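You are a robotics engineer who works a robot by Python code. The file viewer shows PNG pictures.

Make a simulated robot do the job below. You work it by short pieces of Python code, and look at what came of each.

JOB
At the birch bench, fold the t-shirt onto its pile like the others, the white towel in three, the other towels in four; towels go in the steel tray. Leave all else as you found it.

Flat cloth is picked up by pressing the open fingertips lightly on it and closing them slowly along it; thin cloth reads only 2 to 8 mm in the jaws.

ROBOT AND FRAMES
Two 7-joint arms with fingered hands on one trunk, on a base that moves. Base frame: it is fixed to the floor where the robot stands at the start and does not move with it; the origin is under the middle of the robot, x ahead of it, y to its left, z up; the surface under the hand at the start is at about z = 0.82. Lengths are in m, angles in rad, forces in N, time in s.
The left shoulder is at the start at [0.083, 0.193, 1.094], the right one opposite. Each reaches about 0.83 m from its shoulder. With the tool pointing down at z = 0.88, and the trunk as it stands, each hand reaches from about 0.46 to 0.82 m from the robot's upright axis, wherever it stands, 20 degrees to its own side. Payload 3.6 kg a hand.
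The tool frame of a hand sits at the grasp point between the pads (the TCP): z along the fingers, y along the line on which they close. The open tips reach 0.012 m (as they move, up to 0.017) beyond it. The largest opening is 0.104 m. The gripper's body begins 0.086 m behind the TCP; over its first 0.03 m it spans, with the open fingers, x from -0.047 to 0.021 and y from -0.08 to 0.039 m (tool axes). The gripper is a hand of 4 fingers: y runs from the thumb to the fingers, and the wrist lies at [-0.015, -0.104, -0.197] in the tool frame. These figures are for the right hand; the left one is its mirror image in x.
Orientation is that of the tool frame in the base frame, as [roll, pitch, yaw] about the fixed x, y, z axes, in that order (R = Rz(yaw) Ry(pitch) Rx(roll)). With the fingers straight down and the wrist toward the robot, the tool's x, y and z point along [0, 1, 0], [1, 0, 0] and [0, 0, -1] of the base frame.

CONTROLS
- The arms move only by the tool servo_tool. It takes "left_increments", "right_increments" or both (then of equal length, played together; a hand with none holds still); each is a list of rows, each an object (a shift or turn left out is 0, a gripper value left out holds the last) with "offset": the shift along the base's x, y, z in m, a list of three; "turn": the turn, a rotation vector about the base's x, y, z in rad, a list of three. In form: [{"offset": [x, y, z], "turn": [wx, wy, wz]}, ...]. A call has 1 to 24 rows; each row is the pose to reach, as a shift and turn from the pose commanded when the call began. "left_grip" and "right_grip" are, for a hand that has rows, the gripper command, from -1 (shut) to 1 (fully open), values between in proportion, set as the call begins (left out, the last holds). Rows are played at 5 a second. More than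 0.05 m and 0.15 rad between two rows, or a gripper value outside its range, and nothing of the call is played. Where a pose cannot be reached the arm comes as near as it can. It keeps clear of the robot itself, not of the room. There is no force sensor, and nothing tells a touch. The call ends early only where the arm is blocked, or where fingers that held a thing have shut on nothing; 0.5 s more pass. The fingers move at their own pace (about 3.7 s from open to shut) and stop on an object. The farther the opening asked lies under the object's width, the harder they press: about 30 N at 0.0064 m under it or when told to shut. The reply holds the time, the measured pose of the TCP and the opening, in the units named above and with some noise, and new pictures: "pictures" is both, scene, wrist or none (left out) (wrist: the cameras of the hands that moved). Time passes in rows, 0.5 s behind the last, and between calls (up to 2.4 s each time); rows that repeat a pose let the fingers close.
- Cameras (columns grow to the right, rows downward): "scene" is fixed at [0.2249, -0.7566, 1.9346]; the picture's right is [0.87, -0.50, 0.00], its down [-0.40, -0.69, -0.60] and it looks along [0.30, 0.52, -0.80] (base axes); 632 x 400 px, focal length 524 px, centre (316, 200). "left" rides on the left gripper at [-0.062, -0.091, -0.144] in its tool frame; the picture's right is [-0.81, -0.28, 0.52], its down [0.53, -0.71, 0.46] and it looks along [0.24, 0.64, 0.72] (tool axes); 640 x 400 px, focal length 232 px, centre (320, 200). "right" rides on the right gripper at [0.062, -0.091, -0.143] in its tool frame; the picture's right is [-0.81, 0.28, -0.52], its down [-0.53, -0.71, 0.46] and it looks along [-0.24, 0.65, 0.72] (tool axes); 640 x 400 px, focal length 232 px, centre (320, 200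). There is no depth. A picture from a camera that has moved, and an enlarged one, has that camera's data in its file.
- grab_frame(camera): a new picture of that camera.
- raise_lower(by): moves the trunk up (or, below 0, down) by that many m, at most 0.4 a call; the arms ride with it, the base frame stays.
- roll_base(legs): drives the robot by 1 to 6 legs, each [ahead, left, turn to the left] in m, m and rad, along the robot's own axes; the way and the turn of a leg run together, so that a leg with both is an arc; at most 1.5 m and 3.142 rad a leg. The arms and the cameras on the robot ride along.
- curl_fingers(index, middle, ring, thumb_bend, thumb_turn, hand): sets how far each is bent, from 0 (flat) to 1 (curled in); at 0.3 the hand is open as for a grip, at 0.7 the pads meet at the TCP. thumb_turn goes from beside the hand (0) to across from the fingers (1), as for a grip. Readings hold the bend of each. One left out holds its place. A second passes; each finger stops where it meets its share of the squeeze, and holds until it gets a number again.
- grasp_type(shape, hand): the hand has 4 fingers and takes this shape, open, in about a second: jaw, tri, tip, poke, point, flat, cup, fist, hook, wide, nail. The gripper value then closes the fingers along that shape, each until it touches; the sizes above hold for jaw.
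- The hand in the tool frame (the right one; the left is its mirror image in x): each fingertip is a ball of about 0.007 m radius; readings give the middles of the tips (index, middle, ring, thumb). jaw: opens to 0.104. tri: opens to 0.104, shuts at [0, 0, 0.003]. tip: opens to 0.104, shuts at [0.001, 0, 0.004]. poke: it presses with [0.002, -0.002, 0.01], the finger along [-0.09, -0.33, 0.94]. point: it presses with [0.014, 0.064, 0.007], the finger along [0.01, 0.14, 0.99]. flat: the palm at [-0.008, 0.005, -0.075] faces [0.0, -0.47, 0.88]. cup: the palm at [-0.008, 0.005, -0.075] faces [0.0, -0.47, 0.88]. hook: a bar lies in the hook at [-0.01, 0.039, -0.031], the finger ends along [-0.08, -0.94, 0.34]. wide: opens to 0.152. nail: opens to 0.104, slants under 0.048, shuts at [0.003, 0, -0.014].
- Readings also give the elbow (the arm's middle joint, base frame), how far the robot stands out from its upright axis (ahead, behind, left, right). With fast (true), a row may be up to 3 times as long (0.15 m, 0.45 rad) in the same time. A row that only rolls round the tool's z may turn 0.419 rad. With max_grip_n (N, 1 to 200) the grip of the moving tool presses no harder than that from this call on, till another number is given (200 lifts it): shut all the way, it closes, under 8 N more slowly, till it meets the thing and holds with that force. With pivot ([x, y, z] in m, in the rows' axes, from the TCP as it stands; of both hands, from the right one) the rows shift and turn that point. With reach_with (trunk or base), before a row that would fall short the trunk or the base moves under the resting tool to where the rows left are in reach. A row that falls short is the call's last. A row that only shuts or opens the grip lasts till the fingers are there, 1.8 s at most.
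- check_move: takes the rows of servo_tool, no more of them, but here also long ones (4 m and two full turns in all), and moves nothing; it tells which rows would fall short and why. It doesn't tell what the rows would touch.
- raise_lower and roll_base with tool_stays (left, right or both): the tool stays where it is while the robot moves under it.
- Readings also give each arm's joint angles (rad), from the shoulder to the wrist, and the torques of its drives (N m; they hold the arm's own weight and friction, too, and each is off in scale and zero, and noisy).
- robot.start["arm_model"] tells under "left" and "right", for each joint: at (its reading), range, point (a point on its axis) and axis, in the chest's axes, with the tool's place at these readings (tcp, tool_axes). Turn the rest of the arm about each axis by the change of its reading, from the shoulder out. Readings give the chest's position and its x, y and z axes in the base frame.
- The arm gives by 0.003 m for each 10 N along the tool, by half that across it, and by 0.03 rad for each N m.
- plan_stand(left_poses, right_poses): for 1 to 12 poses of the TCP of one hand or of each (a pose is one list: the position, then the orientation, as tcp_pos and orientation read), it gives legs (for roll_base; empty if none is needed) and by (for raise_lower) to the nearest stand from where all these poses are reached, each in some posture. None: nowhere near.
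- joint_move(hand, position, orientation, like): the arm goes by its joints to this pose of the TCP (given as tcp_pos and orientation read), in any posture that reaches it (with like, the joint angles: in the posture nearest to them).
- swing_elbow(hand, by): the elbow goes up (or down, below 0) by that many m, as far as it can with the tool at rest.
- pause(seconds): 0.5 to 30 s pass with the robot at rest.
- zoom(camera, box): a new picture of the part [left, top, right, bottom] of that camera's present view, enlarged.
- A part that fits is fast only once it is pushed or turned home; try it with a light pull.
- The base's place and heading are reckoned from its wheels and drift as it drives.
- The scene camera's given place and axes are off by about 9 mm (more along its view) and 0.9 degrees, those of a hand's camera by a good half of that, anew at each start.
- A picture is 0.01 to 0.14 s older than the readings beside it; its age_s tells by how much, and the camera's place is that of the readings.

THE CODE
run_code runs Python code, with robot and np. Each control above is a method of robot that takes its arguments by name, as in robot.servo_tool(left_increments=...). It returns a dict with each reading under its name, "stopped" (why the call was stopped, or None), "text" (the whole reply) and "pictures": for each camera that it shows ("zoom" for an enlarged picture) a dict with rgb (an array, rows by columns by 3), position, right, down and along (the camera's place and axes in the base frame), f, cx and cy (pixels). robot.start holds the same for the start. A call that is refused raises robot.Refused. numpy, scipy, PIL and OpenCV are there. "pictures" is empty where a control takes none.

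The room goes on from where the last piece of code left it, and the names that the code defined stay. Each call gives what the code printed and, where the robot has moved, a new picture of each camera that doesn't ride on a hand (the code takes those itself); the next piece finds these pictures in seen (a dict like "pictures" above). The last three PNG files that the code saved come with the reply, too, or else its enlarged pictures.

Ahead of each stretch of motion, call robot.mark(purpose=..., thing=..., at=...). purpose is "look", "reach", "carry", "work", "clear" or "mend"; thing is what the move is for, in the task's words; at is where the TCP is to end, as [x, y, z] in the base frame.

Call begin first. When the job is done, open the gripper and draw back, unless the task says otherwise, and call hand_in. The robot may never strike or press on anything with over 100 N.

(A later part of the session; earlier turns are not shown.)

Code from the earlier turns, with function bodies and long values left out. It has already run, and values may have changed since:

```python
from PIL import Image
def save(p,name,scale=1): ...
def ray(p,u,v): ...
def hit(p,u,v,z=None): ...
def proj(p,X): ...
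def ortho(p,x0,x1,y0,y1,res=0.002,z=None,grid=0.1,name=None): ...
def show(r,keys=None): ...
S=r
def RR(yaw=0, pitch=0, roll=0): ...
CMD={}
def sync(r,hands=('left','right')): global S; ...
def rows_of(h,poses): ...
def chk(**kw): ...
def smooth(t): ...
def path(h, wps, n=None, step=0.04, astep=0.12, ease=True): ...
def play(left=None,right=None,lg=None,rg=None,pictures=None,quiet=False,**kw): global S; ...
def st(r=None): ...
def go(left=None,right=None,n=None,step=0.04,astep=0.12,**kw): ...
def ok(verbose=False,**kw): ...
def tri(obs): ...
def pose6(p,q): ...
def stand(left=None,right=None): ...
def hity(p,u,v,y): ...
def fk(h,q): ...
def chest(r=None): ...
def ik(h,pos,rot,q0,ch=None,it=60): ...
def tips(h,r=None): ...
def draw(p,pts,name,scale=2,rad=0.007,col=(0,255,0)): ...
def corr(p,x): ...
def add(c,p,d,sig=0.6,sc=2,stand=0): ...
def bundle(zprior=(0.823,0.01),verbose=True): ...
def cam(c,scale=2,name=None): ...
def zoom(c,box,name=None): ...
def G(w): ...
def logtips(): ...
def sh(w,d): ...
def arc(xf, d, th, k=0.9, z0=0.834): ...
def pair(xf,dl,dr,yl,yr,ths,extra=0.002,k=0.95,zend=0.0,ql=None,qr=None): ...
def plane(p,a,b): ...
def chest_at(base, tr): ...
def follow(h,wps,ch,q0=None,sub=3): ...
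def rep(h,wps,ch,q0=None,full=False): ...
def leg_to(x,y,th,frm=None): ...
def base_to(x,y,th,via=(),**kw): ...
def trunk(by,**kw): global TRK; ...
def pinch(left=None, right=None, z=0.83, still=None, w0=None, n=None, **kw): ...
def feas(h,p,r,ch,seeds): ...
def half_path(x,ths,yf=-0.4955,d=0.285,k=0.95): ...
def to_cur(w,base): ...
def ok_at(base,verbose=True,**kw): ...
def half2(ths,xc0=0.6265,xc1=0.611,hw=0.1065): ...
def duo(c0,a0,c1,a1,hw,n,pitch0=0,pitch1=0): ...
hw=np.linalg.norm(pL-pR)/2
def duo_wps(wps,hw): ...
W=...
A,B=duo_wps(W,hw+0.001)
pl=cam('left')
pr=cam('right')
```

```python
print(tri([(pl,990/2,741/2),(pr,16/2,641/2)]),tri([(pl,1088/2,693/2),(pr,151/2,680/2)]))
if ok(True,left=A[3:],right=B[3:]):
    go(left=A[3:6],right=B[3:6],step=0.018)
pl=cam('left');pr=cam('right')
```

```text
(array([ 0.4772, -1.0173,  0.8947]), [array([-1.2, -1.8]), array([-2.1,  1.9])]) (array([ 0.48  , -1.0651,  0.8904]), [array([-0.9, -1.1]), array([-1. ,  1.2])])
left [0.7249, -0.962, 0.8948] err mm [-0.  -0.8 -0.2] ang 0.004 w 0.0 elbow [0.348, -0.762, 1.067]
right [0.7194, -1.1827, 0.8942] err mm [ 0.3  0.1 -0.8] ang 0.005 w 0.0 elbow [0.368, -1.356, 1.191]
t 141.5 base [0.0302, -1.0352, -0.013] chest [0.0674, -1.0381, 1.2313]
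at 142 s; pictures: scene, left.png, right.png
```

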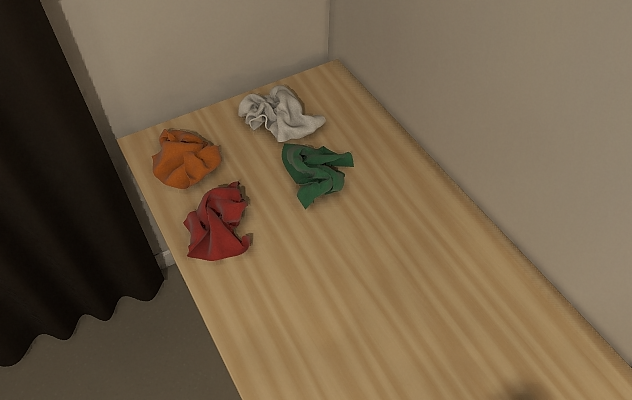

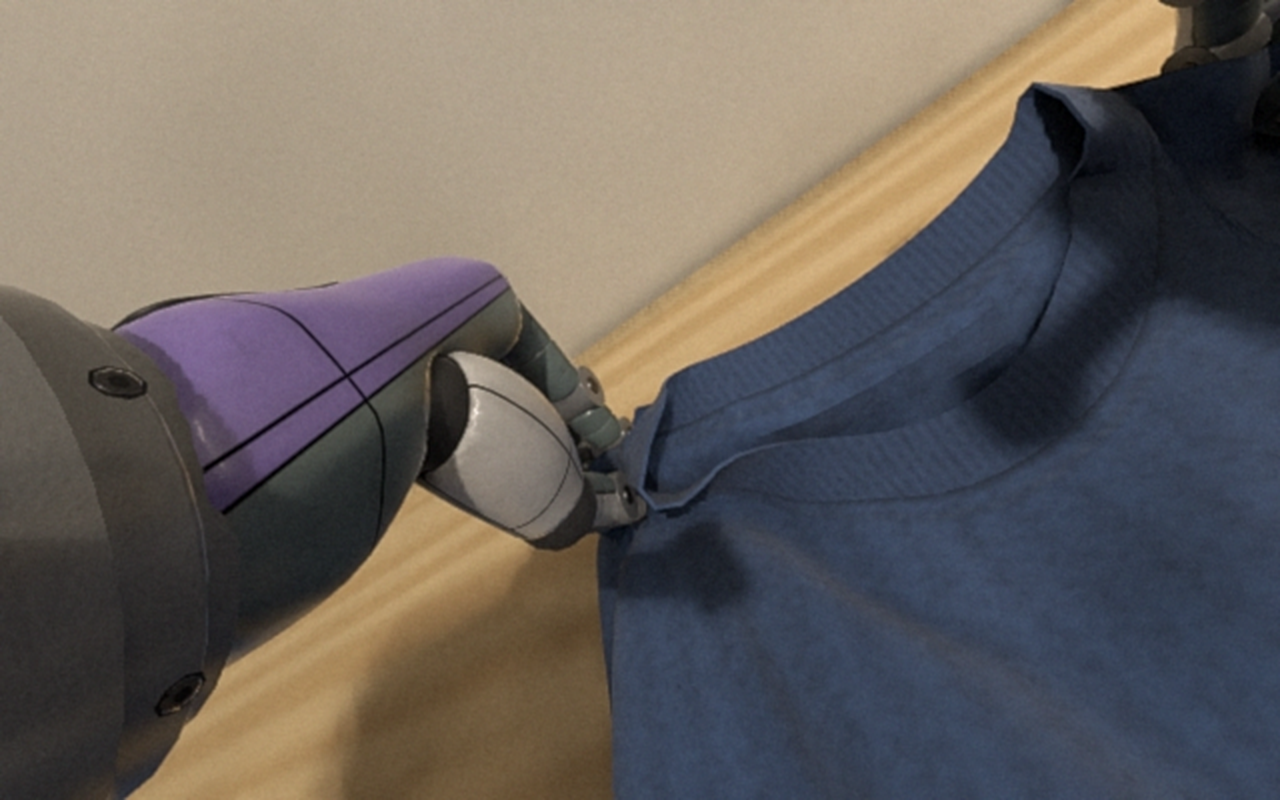

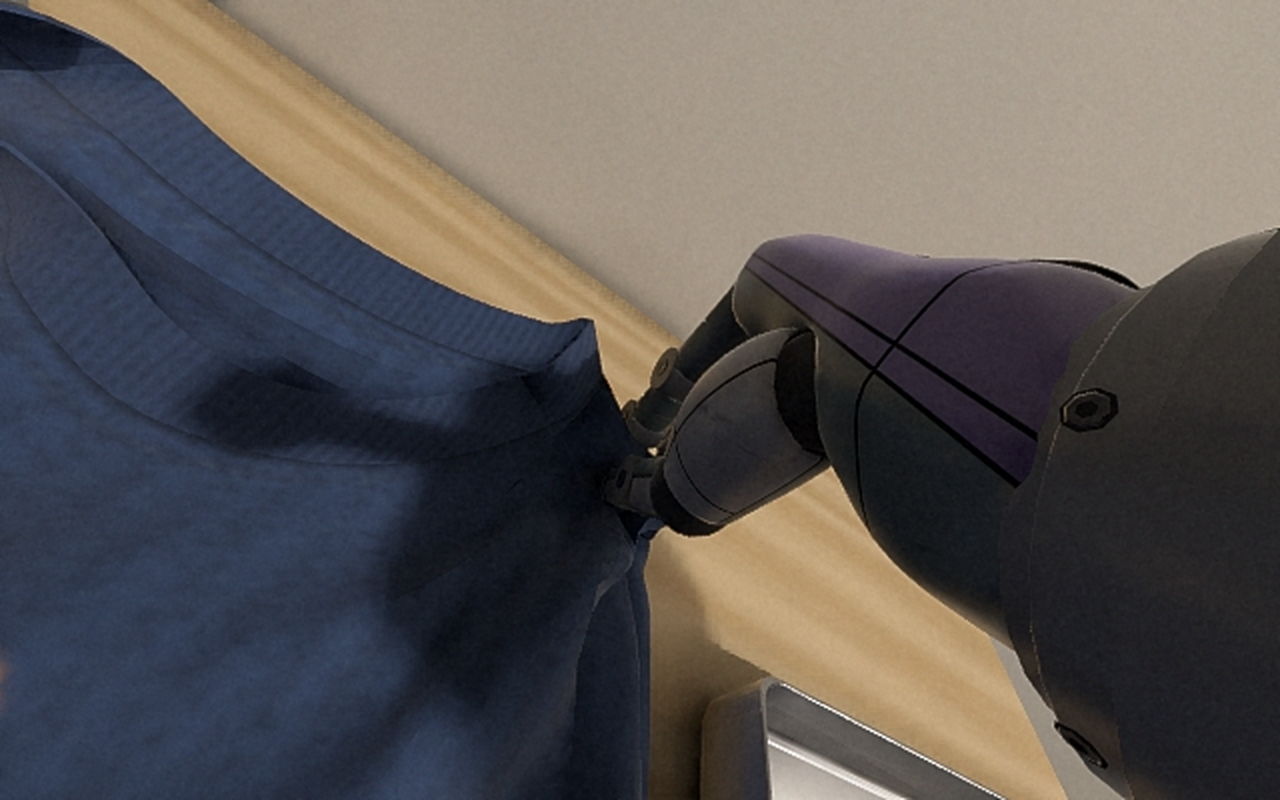

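```python
for zz in(0.87,0.88): print(hit(pr,-20/2,688/2,zz).round(3),hit(pl,612/2,799/2,zz).round(3),hit(pr,640/2,799/2,zz).round(3))
print(hit(pr,650/2,799/2,0.845).round(3))
print('collar seam bottom',tri([(pl,1040/2,452/2),(pr,195/2,440/2)]))
```

```text
[ 0.617 -1.08   0.87 ] [ 0.639 -0.926  0.87 ] [ 0.633 -1.214  0.87 ]
[ 0.616 -1.083  0.88 ] [ 0.635 -0.933  0.88 ] [ 0.63  -1.207  0.88 ]
[ 0.641 -1.234  0.845]
collar seam bottom (array([ 0.6667, -1.0718,  0.8775]), [array([-1.2, -1.2]), array([-1.2,  1.3])])
at 142 s; pictures: none, as the robot has not moved
```

```python
robot.mark(purpose='clear',thing='t-shirt',at=[0.55,-0.96,1.05])
def unpinch(w=0.05,still=None,hands=('left','right'),dz=0.0,**kw):
    seq={};n=int(np.ceil(w/0.0056))+1
    for h in hands:
        p,q=CMD[h]; yv=q.apply([0,1,0]); yv[2]=0; yv/=np.linalg.norm(yv); s={'thumb':1,'fingers':-1}.get((still or {}).get(h),0)
        seq[h]=[(p+yv*s*min(w/2,0.0028*(k+1))+[0,0,dz*min(1,(k+1)/3)],q) for k in range(n)]
    return play(**seq,lg=G(w) if 'left' in hands else None,rg=G(w) if 'right' in hands else None,**kw)
unpinch(0.05,dict(left='thumb',right='thumb'),dz=-0.004)
pL=CMD['left'][0];pR=CMD['right'][0]
go(left=[(pL+[0,0.01,0.05],RR(0,10)),([0.56,-0.90,1.04],RR(0,0))],right=[(pR+[0,-0.01,0.05],RR(0,10)),([0.56,-1.24,1.04],RR(0,0))],step=0.03)
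pl=cam('left');pr=cam('right')
```

```text
left [0.7494, -0.962, 0.8901] err mm [-0.5 -0.2 -0.9] ang 0.004 w 0.05 elbow [0.36, -0.781, 1.077]
right [0.7436, -1.1835, 0.89] err mm [-0.5 -0.  -1. ] ang 0.004 w 0.0505 elbow [0.376, -1.336, 1.184]
t 144.2 base [0.0302, -1.0351, -0.013] chest [0.0675, -1.038, 1.2309]
left [0.56, -0.9001, 1.0383] err mm [ 0.  -0.1 -1.7] ang 0.002 w 0.05 elbow [0.319, -0.653, 1.129]
right [0.5605, -1.24, 1.0383] err mm [ 0.5  0.  -1.7] ang 0.004 w 0.05 elbow [0.272, -1.467, 1.306]
t 147.0 base [0.0302, -1.0352, -0.013] chest [0.0685, -1.0382, 1.2302]
at 147 s; pictures: scene, left.png, right.png
```

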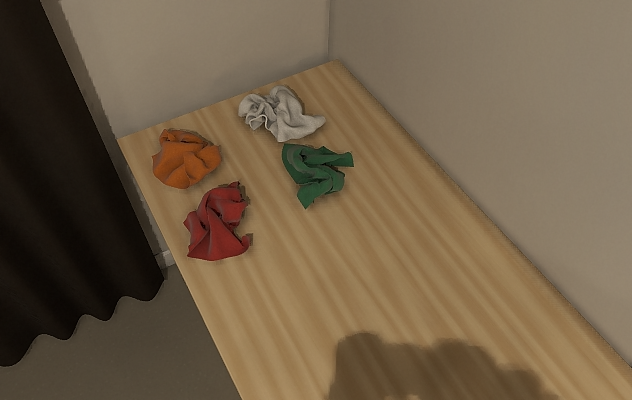

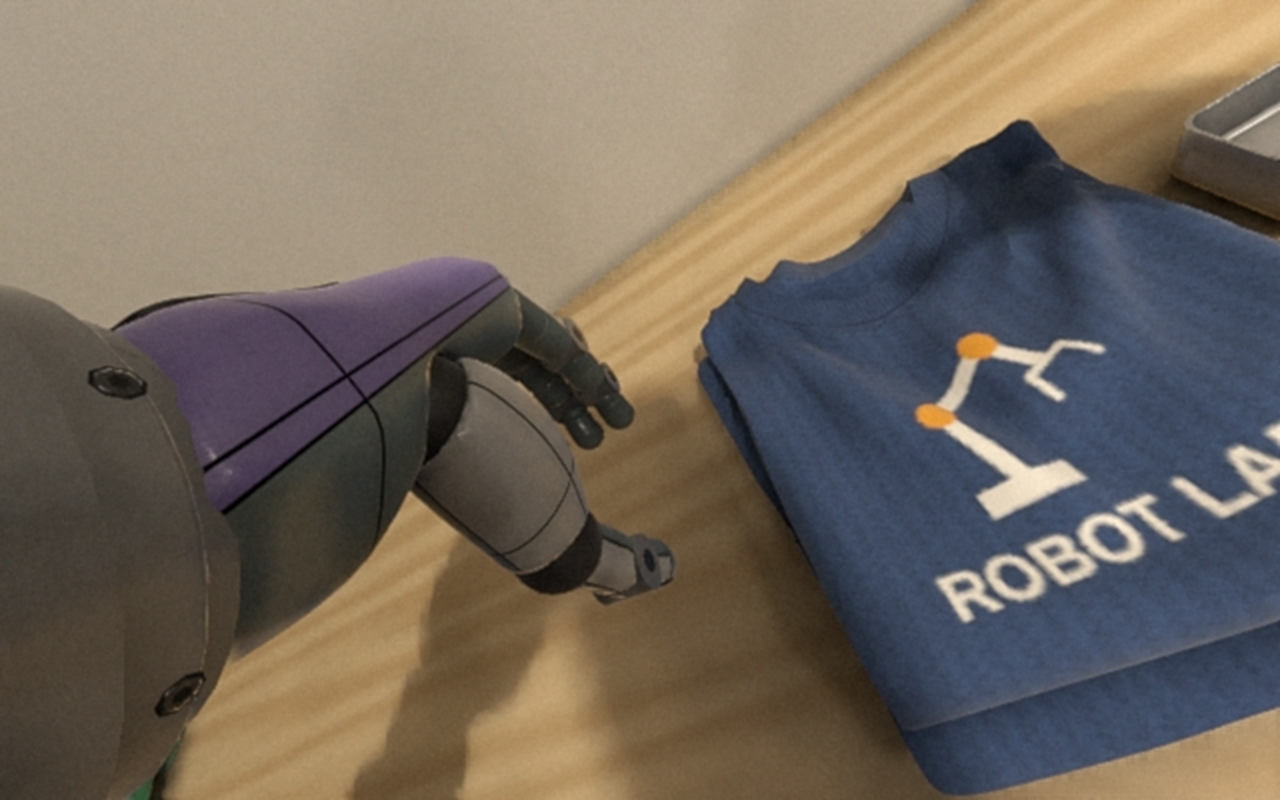

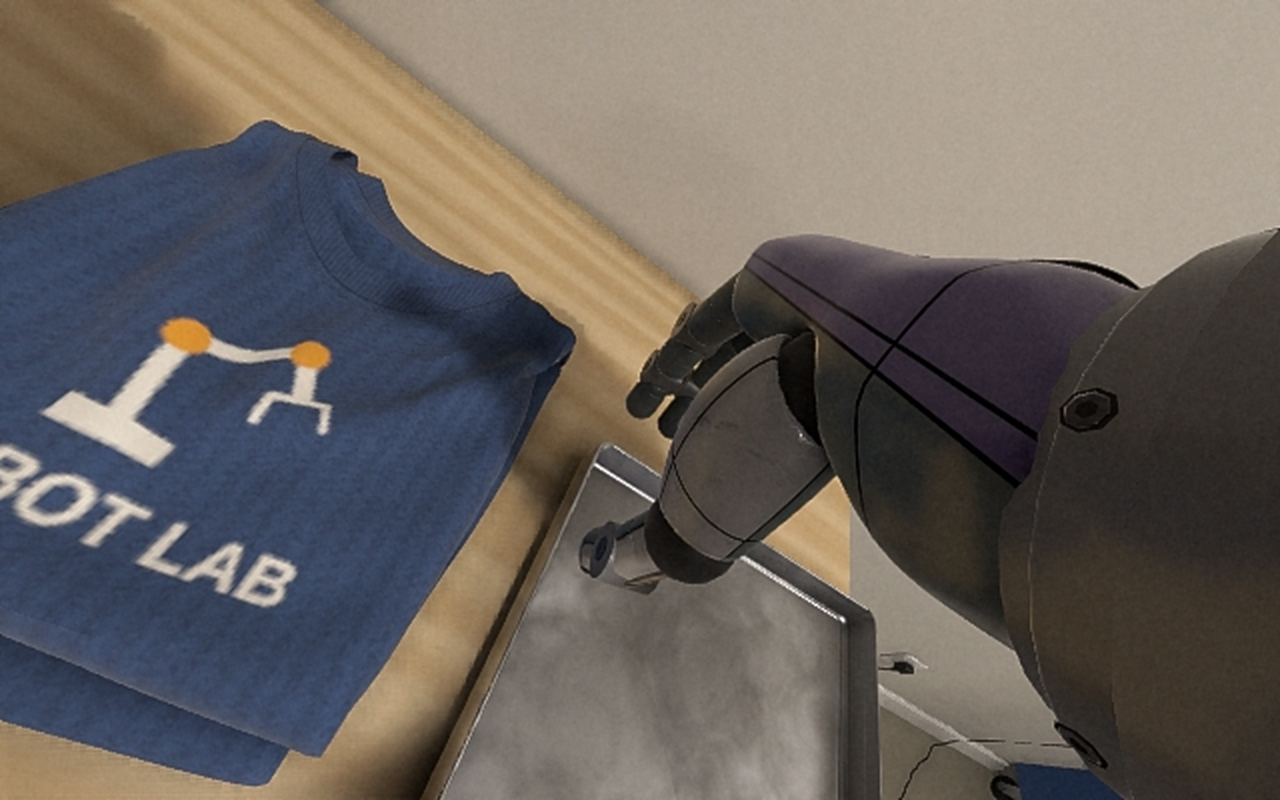

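```python
zl=zoom('left',[330,40,640,400],'z1.png');zr=zoom('right',[0,40,310,400],'z2.png')
for nm,a,b_ in [('dot1',(934,416),(186,335)),('dot2',(977,346),(312,355)),('base l',(993,520),(41,411)),('base r',(1087,477),(152,467)),('neck l',(783,261),(352,153)),('neck r',(908,181),(500,273)),('sh r',(1023,120),(572,330)),('sh l',(707,318),(266,120))]:
    print(nm,tri([(pl,a[0]/2,a[1]/2),(pr,b_[0]/2,b_[1]/2)]))
a=ortho(pl,0.35,0.85,-1.3,-0.85,0.0007,z=0.875,grid=0.05);b_=ortho(pr,0.35,0.85,-1.3,-0.85,0.0007,z=0.875,grid=0.05)
Image.fromarray(np.hstack([a,b_])).save('o1.png')
```

```text
dot1 (array([ 0.5827, -1.0339,  0.8926]), [array([-0.2, -0.3]), array([-0.3,  0.3])])
dot2 (array([ 0.6104, -1.0803,  0.8868]), [array([-0.3, -0.4]), array([-0.3,  0.4])])
base l (array([ 0.5231, -1.0219,  0.8861]), [array([-0.6, -0.7]), array([-0.9,  0.8])])
base r (array([ 0.5224, -1.0685,  0.8835]), [array([-0.4, -0.4]), array([-0.4,  0.4])])
neck l (array([ 0.7228, -1.0222,  0.9312]), [array([-1. , -1.7]), array([-1.2,  1.9])])
neck r (array([ 0.7461, -1.132 ,  0.8983]), [array([0.4, 0.6]), array([ 0.3, -0.5])])
sh r (array([ 0.7296, -1.2023,  0.9043]), [array([-0.5, -0.8]), array([-0.4,  0.6])])
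sh l (array([ 0.7391, -0.955 ,  0.9028]), [array([0.9, 1.3]), array([ 0.9, -1.7])])
at 147 s; pictures: z1.png, z2.png, o1.png
```

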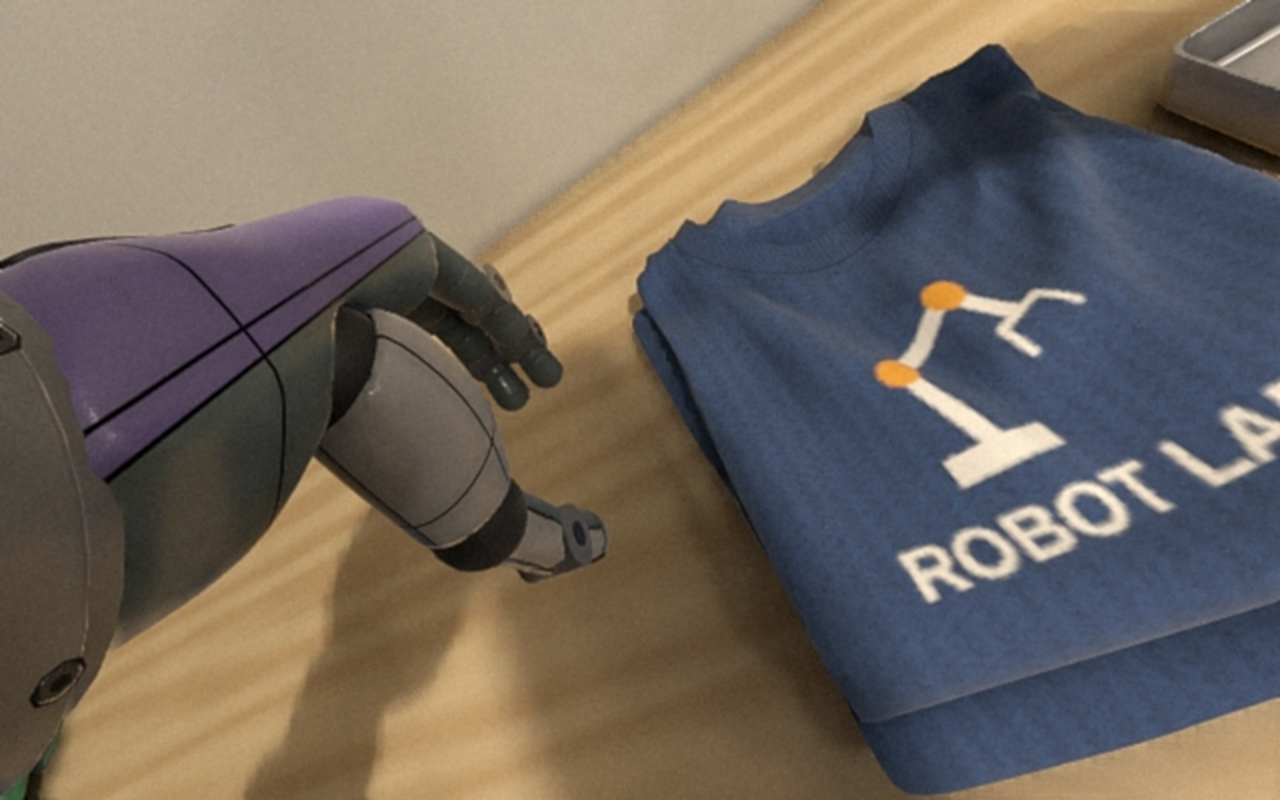

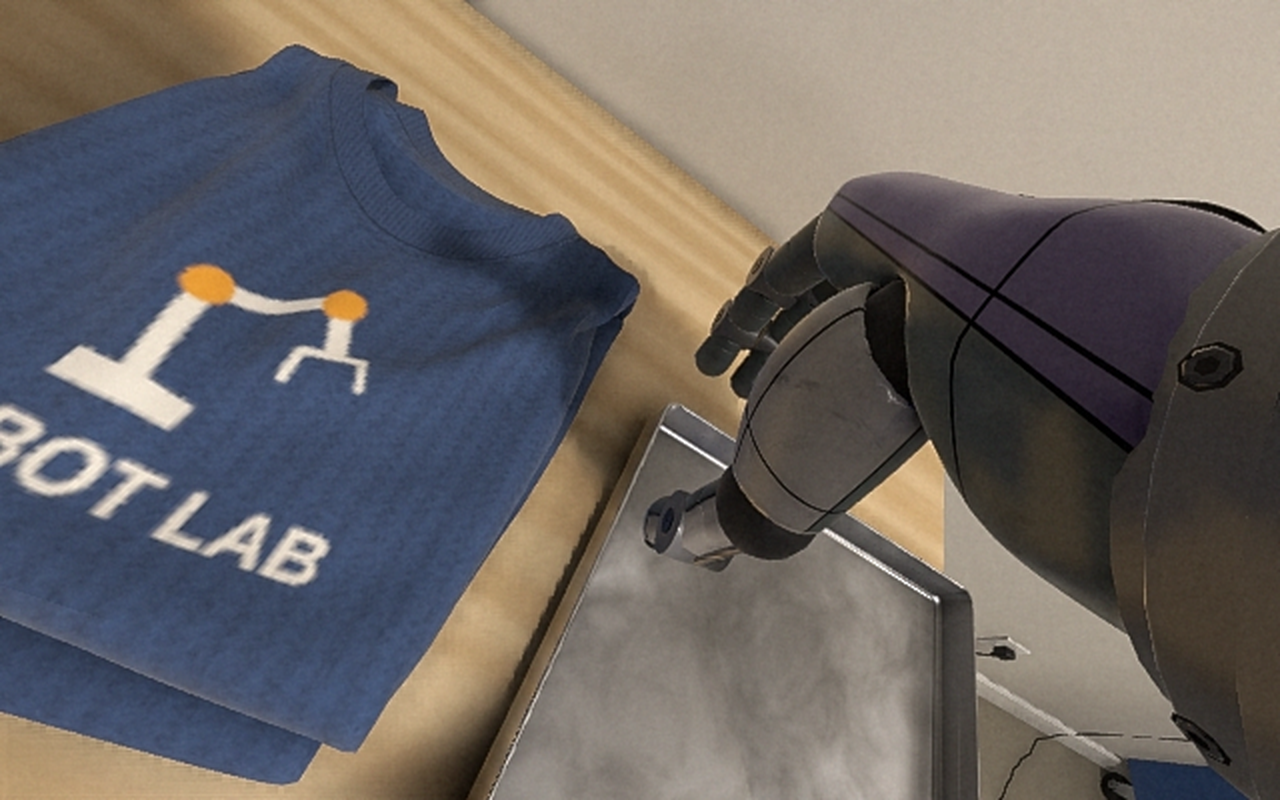

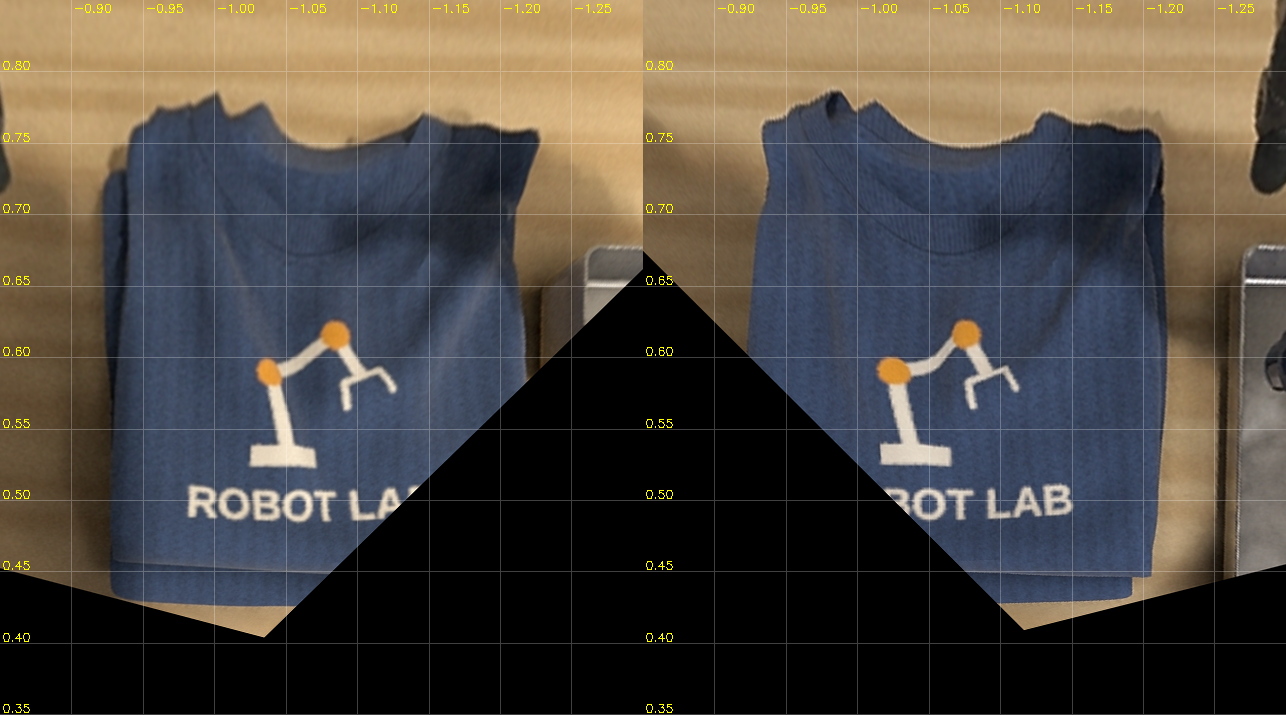

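```python
for w in [[([0.76,-0.86,0.93],RR(-45,0))],[([0.74,-0.86,0.93],RR(-45,0))],[([0.78,-0.87,0.93],RR(-35,10))],[([0.76,-0.86,0.93],RR(-45,0,15))],[([0.76,-0.86,0.93],RR(-60,0,20))]]:
    print(ok(True,left=w))
print(S['left_joint angles'])
```

```text
left hand would fall short: row 1 (row 1: the arm is stretched; short by 0.013 m and 0.052 rad; the last pose is in reach with the trunk moved by -0.05 m; with reach_with the robot looks for a place from which the rows are in reach)
False
True
True
True
True
[1.511, 0.756, -0.949, 2.025, 0.803, -1.651, 1.0]
at 147 s; pictures: scene
```

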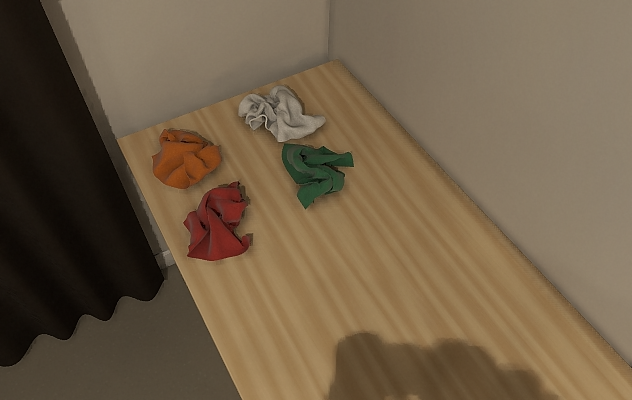

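```python
robot.mark(purpose='look',thing='t-shirt',at=[0.86,-0.87,0.93])
base_to(0.18,-1.035,-0.013)
for w in [[([0.86,-0.87,0.93],RR(-75,0))],[([0.85,-0.87,0.93],RR(-70,0))],[([0.84,-0.87,0.93],RR(-65,0))]]:
    if ok(True,left=w):
        go(left=w); break
pl=cam('left');pr=cam('right')
```

```text
left [0.7123, -0.9023, 1.0387] err mm [0. 0. 0.] ang 0.000 w 0.05 elbow [0.472, -0.655, 1.129]
right [0.7123, -1.2422, 1.0387] err mm [0. 0. 0.] ang 0.000 w 0.05 elbow [0.424, -1.468, 1.306]
t 148.9 base [0.183, -1.0406, -0.021] chest [0.2203, -1.0393, 1.2303]
took 1.9000000000000057
left hand would fall short: row 1 (row 1: the arm is stretched; short by 0.01 m and 0.07 rad; the last pose is in reach with the trunk moved by -0.05 m; with reach_with the robot looks for a place from which the rows are in reach)
left [0.8501, -0.8701, 0.9303] err mm [ 0.1 -0.1  0.3] ang 0.002 w 0.05 elbow [0.541, -0.779, 1.154]
right [0.7129, -1.2418, 1.0385] err mm [ 0.6  0.4 -0.2] ang 0.000 w 0.05 elbow [0.424, -1.468, 1.306]
t 151.8 base [0.1832, -1.0406, -0.021] chest [0.2209, -1.039, 1.2303]
at 152 s; pictures: scene, left.png, right.png
```

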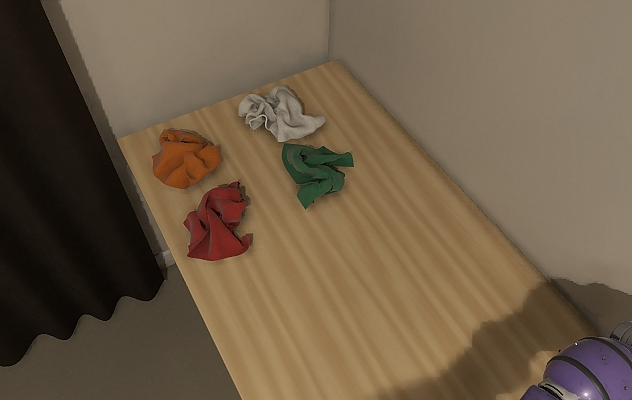

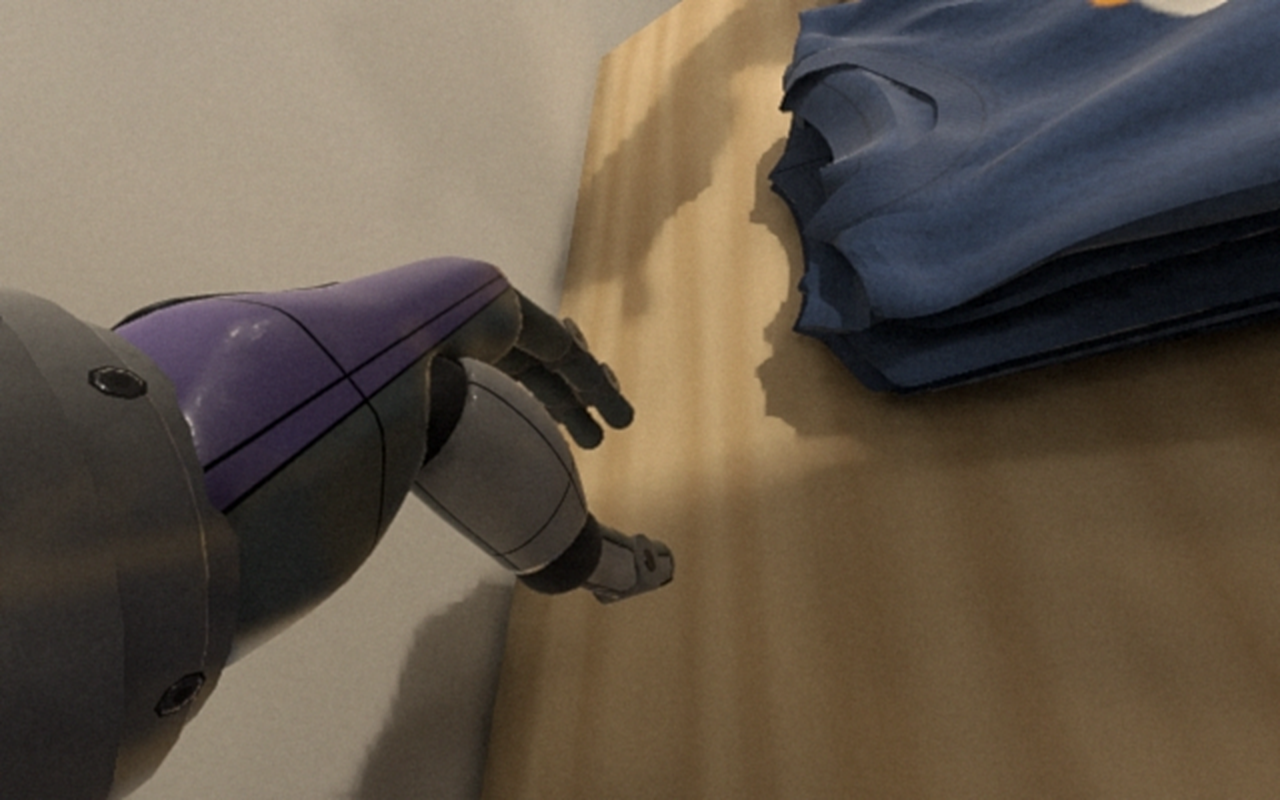

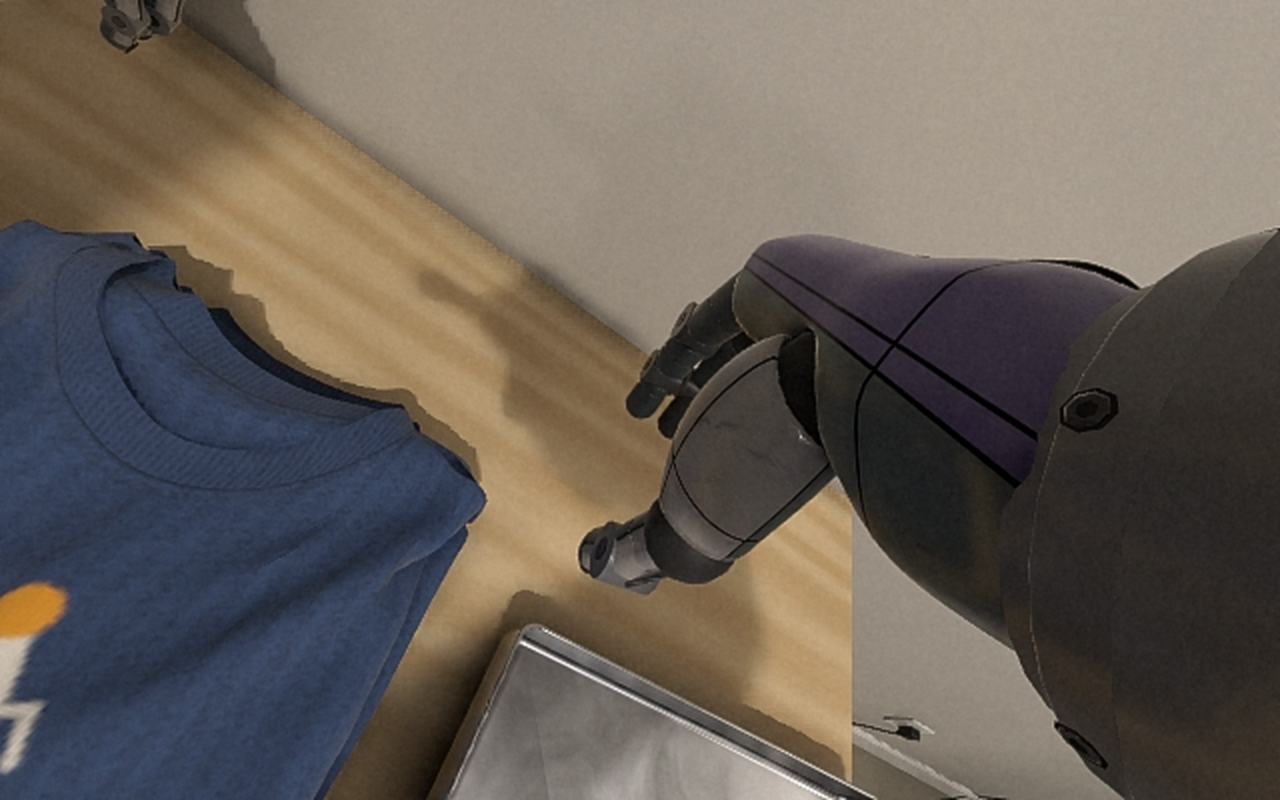

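```python
def bright(p,name,g=0.55):
    im=(255*(np.asarray(p['rgb'])/255.)**g).astype(np.uint8); Image.fromarray(im).resize((im.shape[1]*2,im.shape[0]*2),Image.LANCZOS).save(name)
zl=zoom('left',[370,40,640,210]);bright(zl,'z1.png')
zl2=zoom('left',[380,90,520,200]);bright(zl2,'z2.png')
zr=zoom('right',[0,100,270,300]);bright(zr,'z3.png')
```

```text
at 152 s; pictures: z1.png, z2.png, z3.png
```

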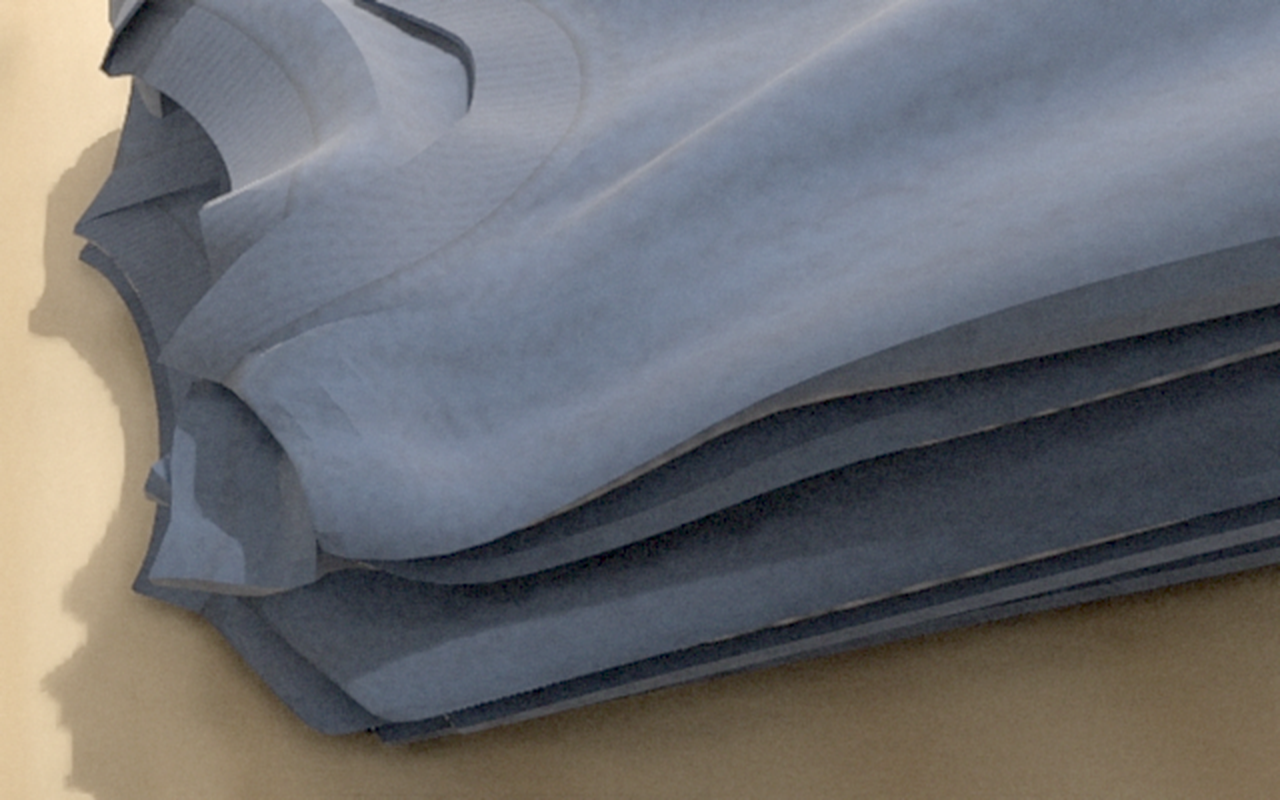

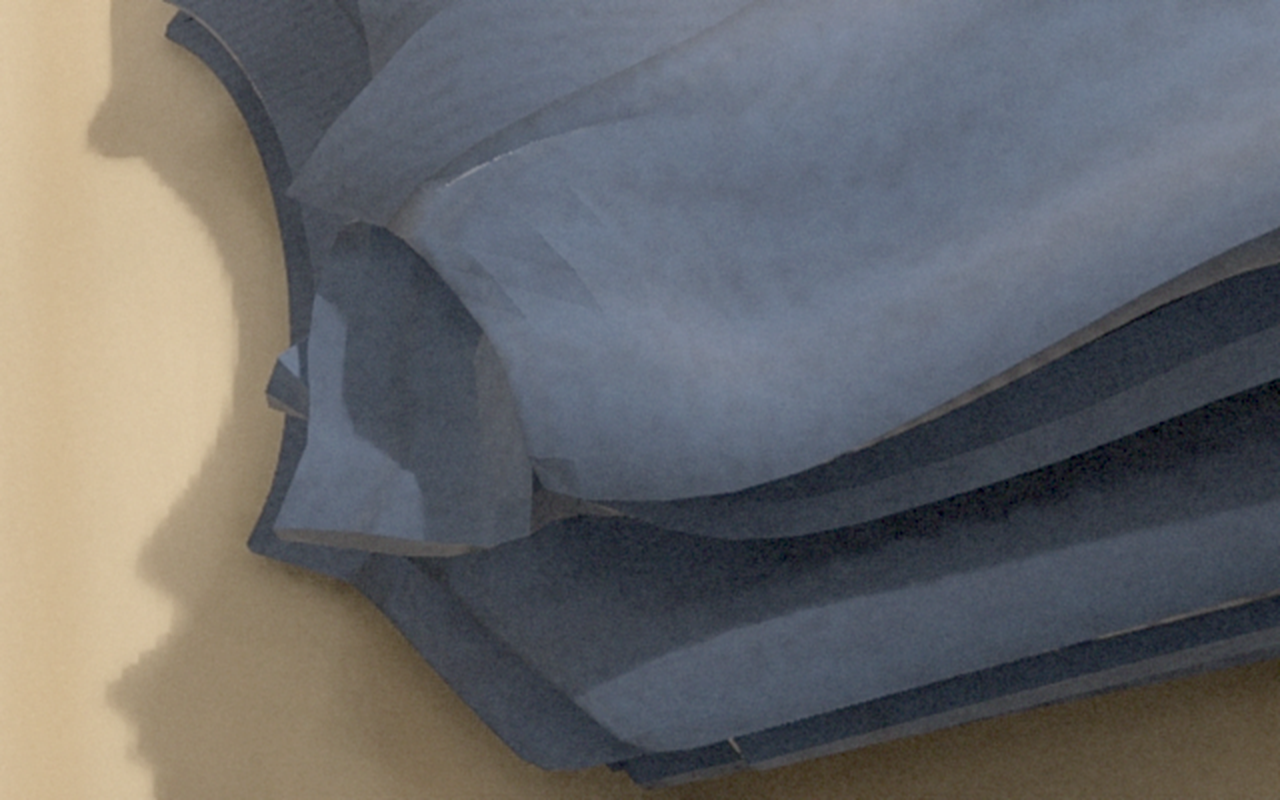

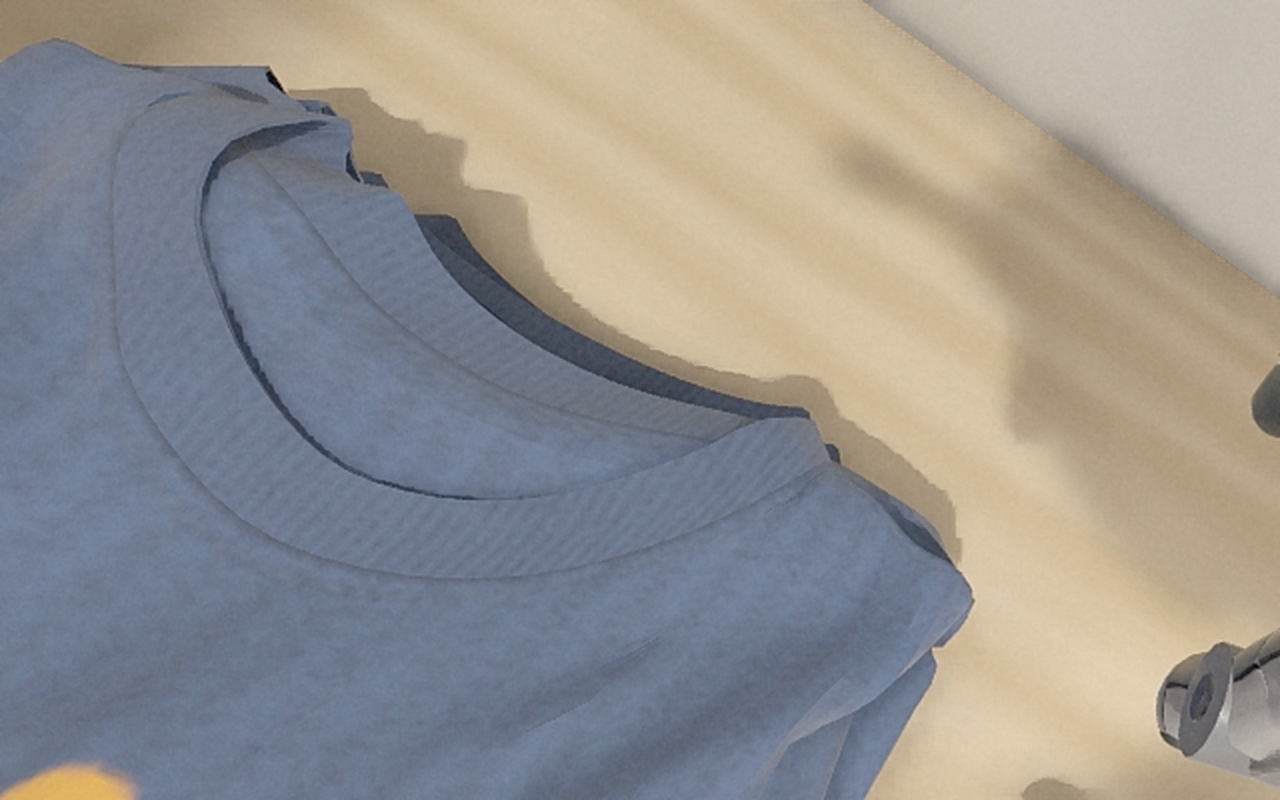

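```python
robot.mark(purpose='mend',thing='t-shirt',at=[0.47,-0.965,0.872])
go(left=[([0.66,-0.955,1.0],RR(0,0))],right=[([0.66,-1.175,1.0],RR(0,0))],lg=G(0.045),rg=G(0.045))
base_to(0.0,-1.055,-0.021)
pl=cam('left');pr=cam('right')
a=ortho(pl,0.35,0.85,-1.3,-0.85,0.0007,z=0.87,grid=0.05);b_=ortho(pr,0.35,0.85,-1.3,-0.85,0.0007,z=0.87,grid=0.05)
Image.fromarray(np.hstack([a,b_])).save('o1.png')
```

```text
left [0.6603, -0.955, 1.0005] err mm [0.3 0.  0.5] ang 0.004 w 0.045 elbow [0.477, -0.679, 1.098]
right [0.6608, -1.1757, 0.9995] err mm [ 0.8 -0.7 -0.5] ang 0.005 w 0.0462 elbow [0.456, -1.443, 1.295]
t 154.4 base [0.1833, -1.0406, -0.021] chest [0.2212, -1.0395, 1.2298]
left [0.4801, -0.9708, 0.9995] err mm [0. 0. 0.] ang 0.000 w 0.045 elbow [0.297, -0.695, 1.098]
right [0.4798, -1.1913, 0.9995] err mm [0. 0. 0.] ang 0.000 w 0.0462 elbow [0.274, -1.459, 1.295]
t 156.6 base [-0.0008, -1.0539, -0.025] chest [0.0405, -1.0548, 1.2297]
took 2.1999999999999886
at 157 s; pictures: scene, left.png, right.png, o1.png
```

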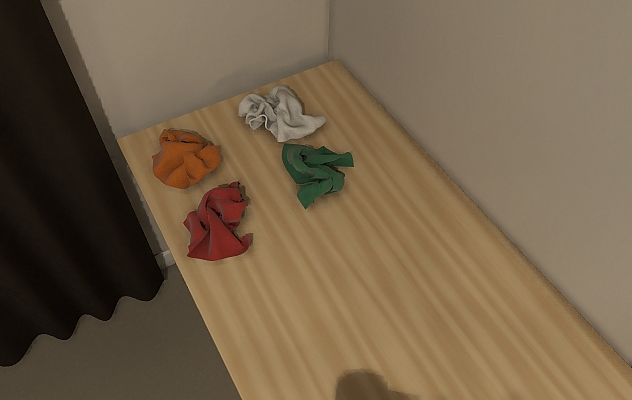

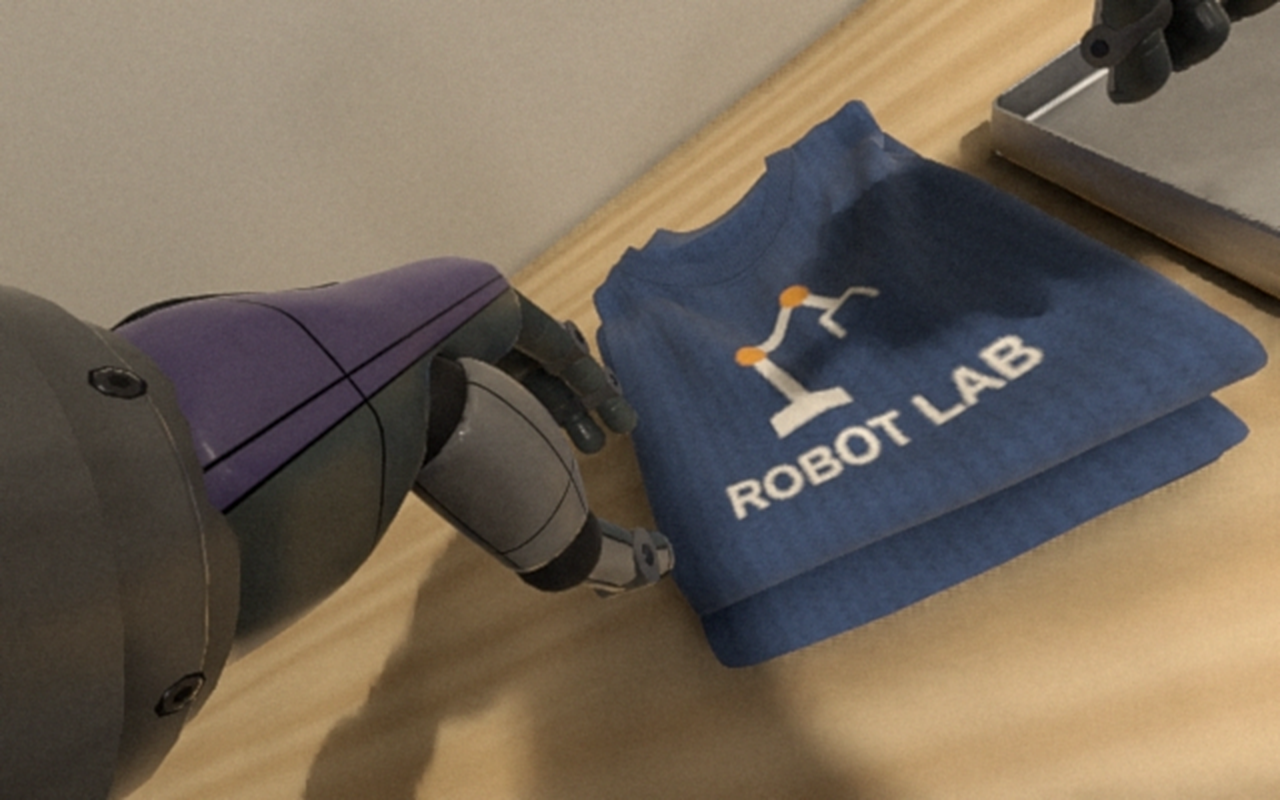

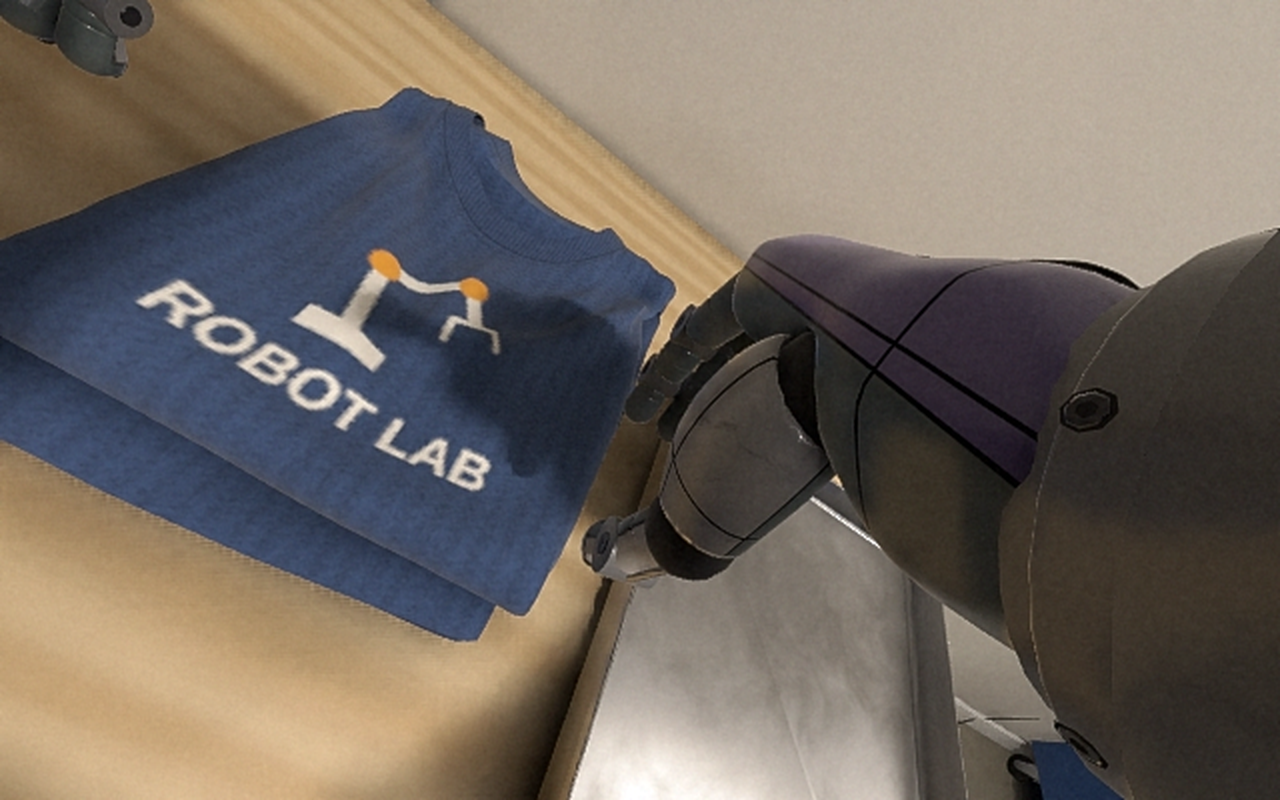

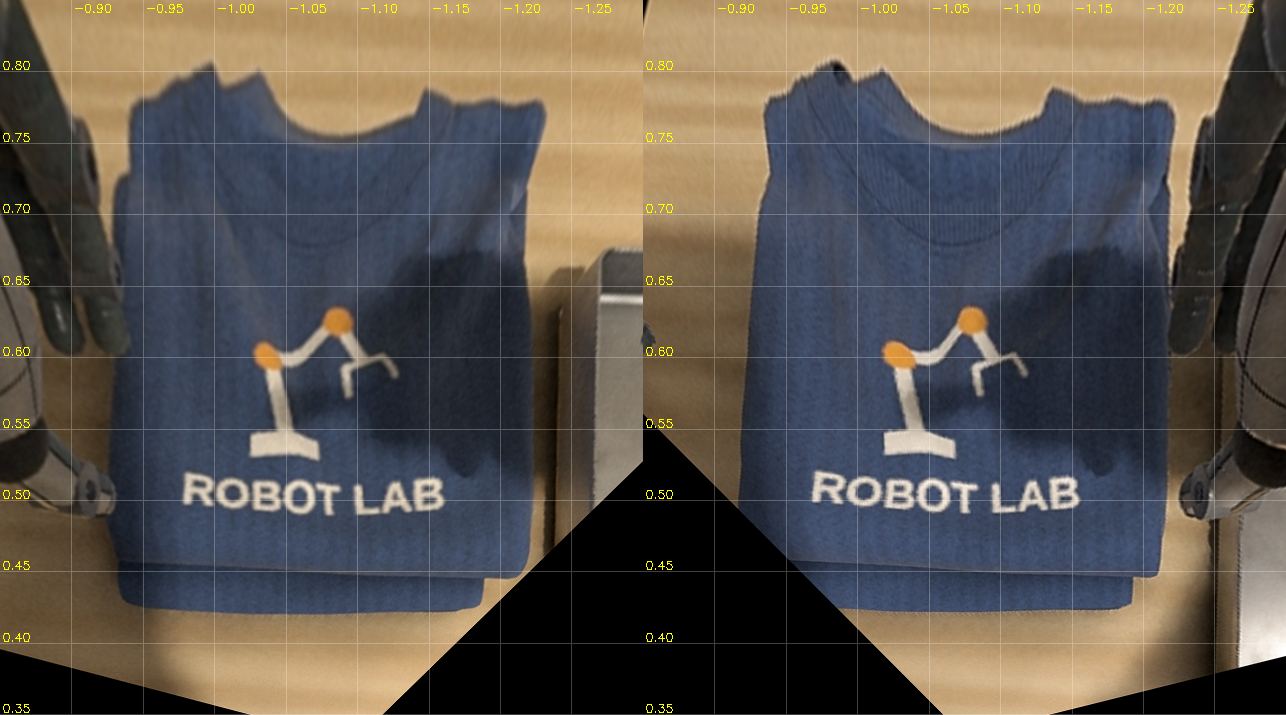

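```python
q0=RR(0)
go(left=[([0.471,-0.965,0.91],q0)],right=[([0.463,-1.172,0.91],q0)],lg=G(0.035),rg=G(0.035),step=0.025)
go(left=[([0.471,-0.965,0.871],q0)],right=[([0.463,-1.172,0.871],q0)],step=0.008)
print(S['left_joint torques'],S['right_joint torques'])
zl=zoom('left',[200,130,520,330]);bright(zl,'z1.png',0.7);zr=zoom('right',[120,130,440,330]);bright(zr,'z2.png',0.7)
```

```text
left [0.4701, -0.9648, 0.9105] err mm [-0.9  0.2  0.5] ang 0.002 w 0.033 elbow [0.263, -0.684, 1.059]
right [0.4623, -1.1718, 0.9104] err mm [-0.7  0.2  0.4] ang 0.002 w 0.0318 elbow [0.304, -1.436, 1.244]
t 157.8 base [-0.001, -1.0539, -0.025] chest [0.0401, -1.0547, 1.2289]
left [0.4711, -0.9656, 0.8771] err mm [ 0.1 -0.6  6.1] ang 0.013 w 0.034 elbow [0.253, -0.684, 1.049]
right [0.463, -1.1715, 0.8767] err mm [0.  0.5 5.7] ang 0.014 w 0.0323 elbow [0.309, -1.431, 1.22]
t 159.2 base [-0.001, -1.0539, -0.025] chest [0.0383, -1.0547, 1.2295]
[4.85, 0.74, 2.57, 1.46, 0.82, -0.12, 0.0] [7.91, -0.29, 2.22, 1.37, 0.65, -0.3, -0.02]
at 159 s; pictures: scene, z1.png, z2.png
```

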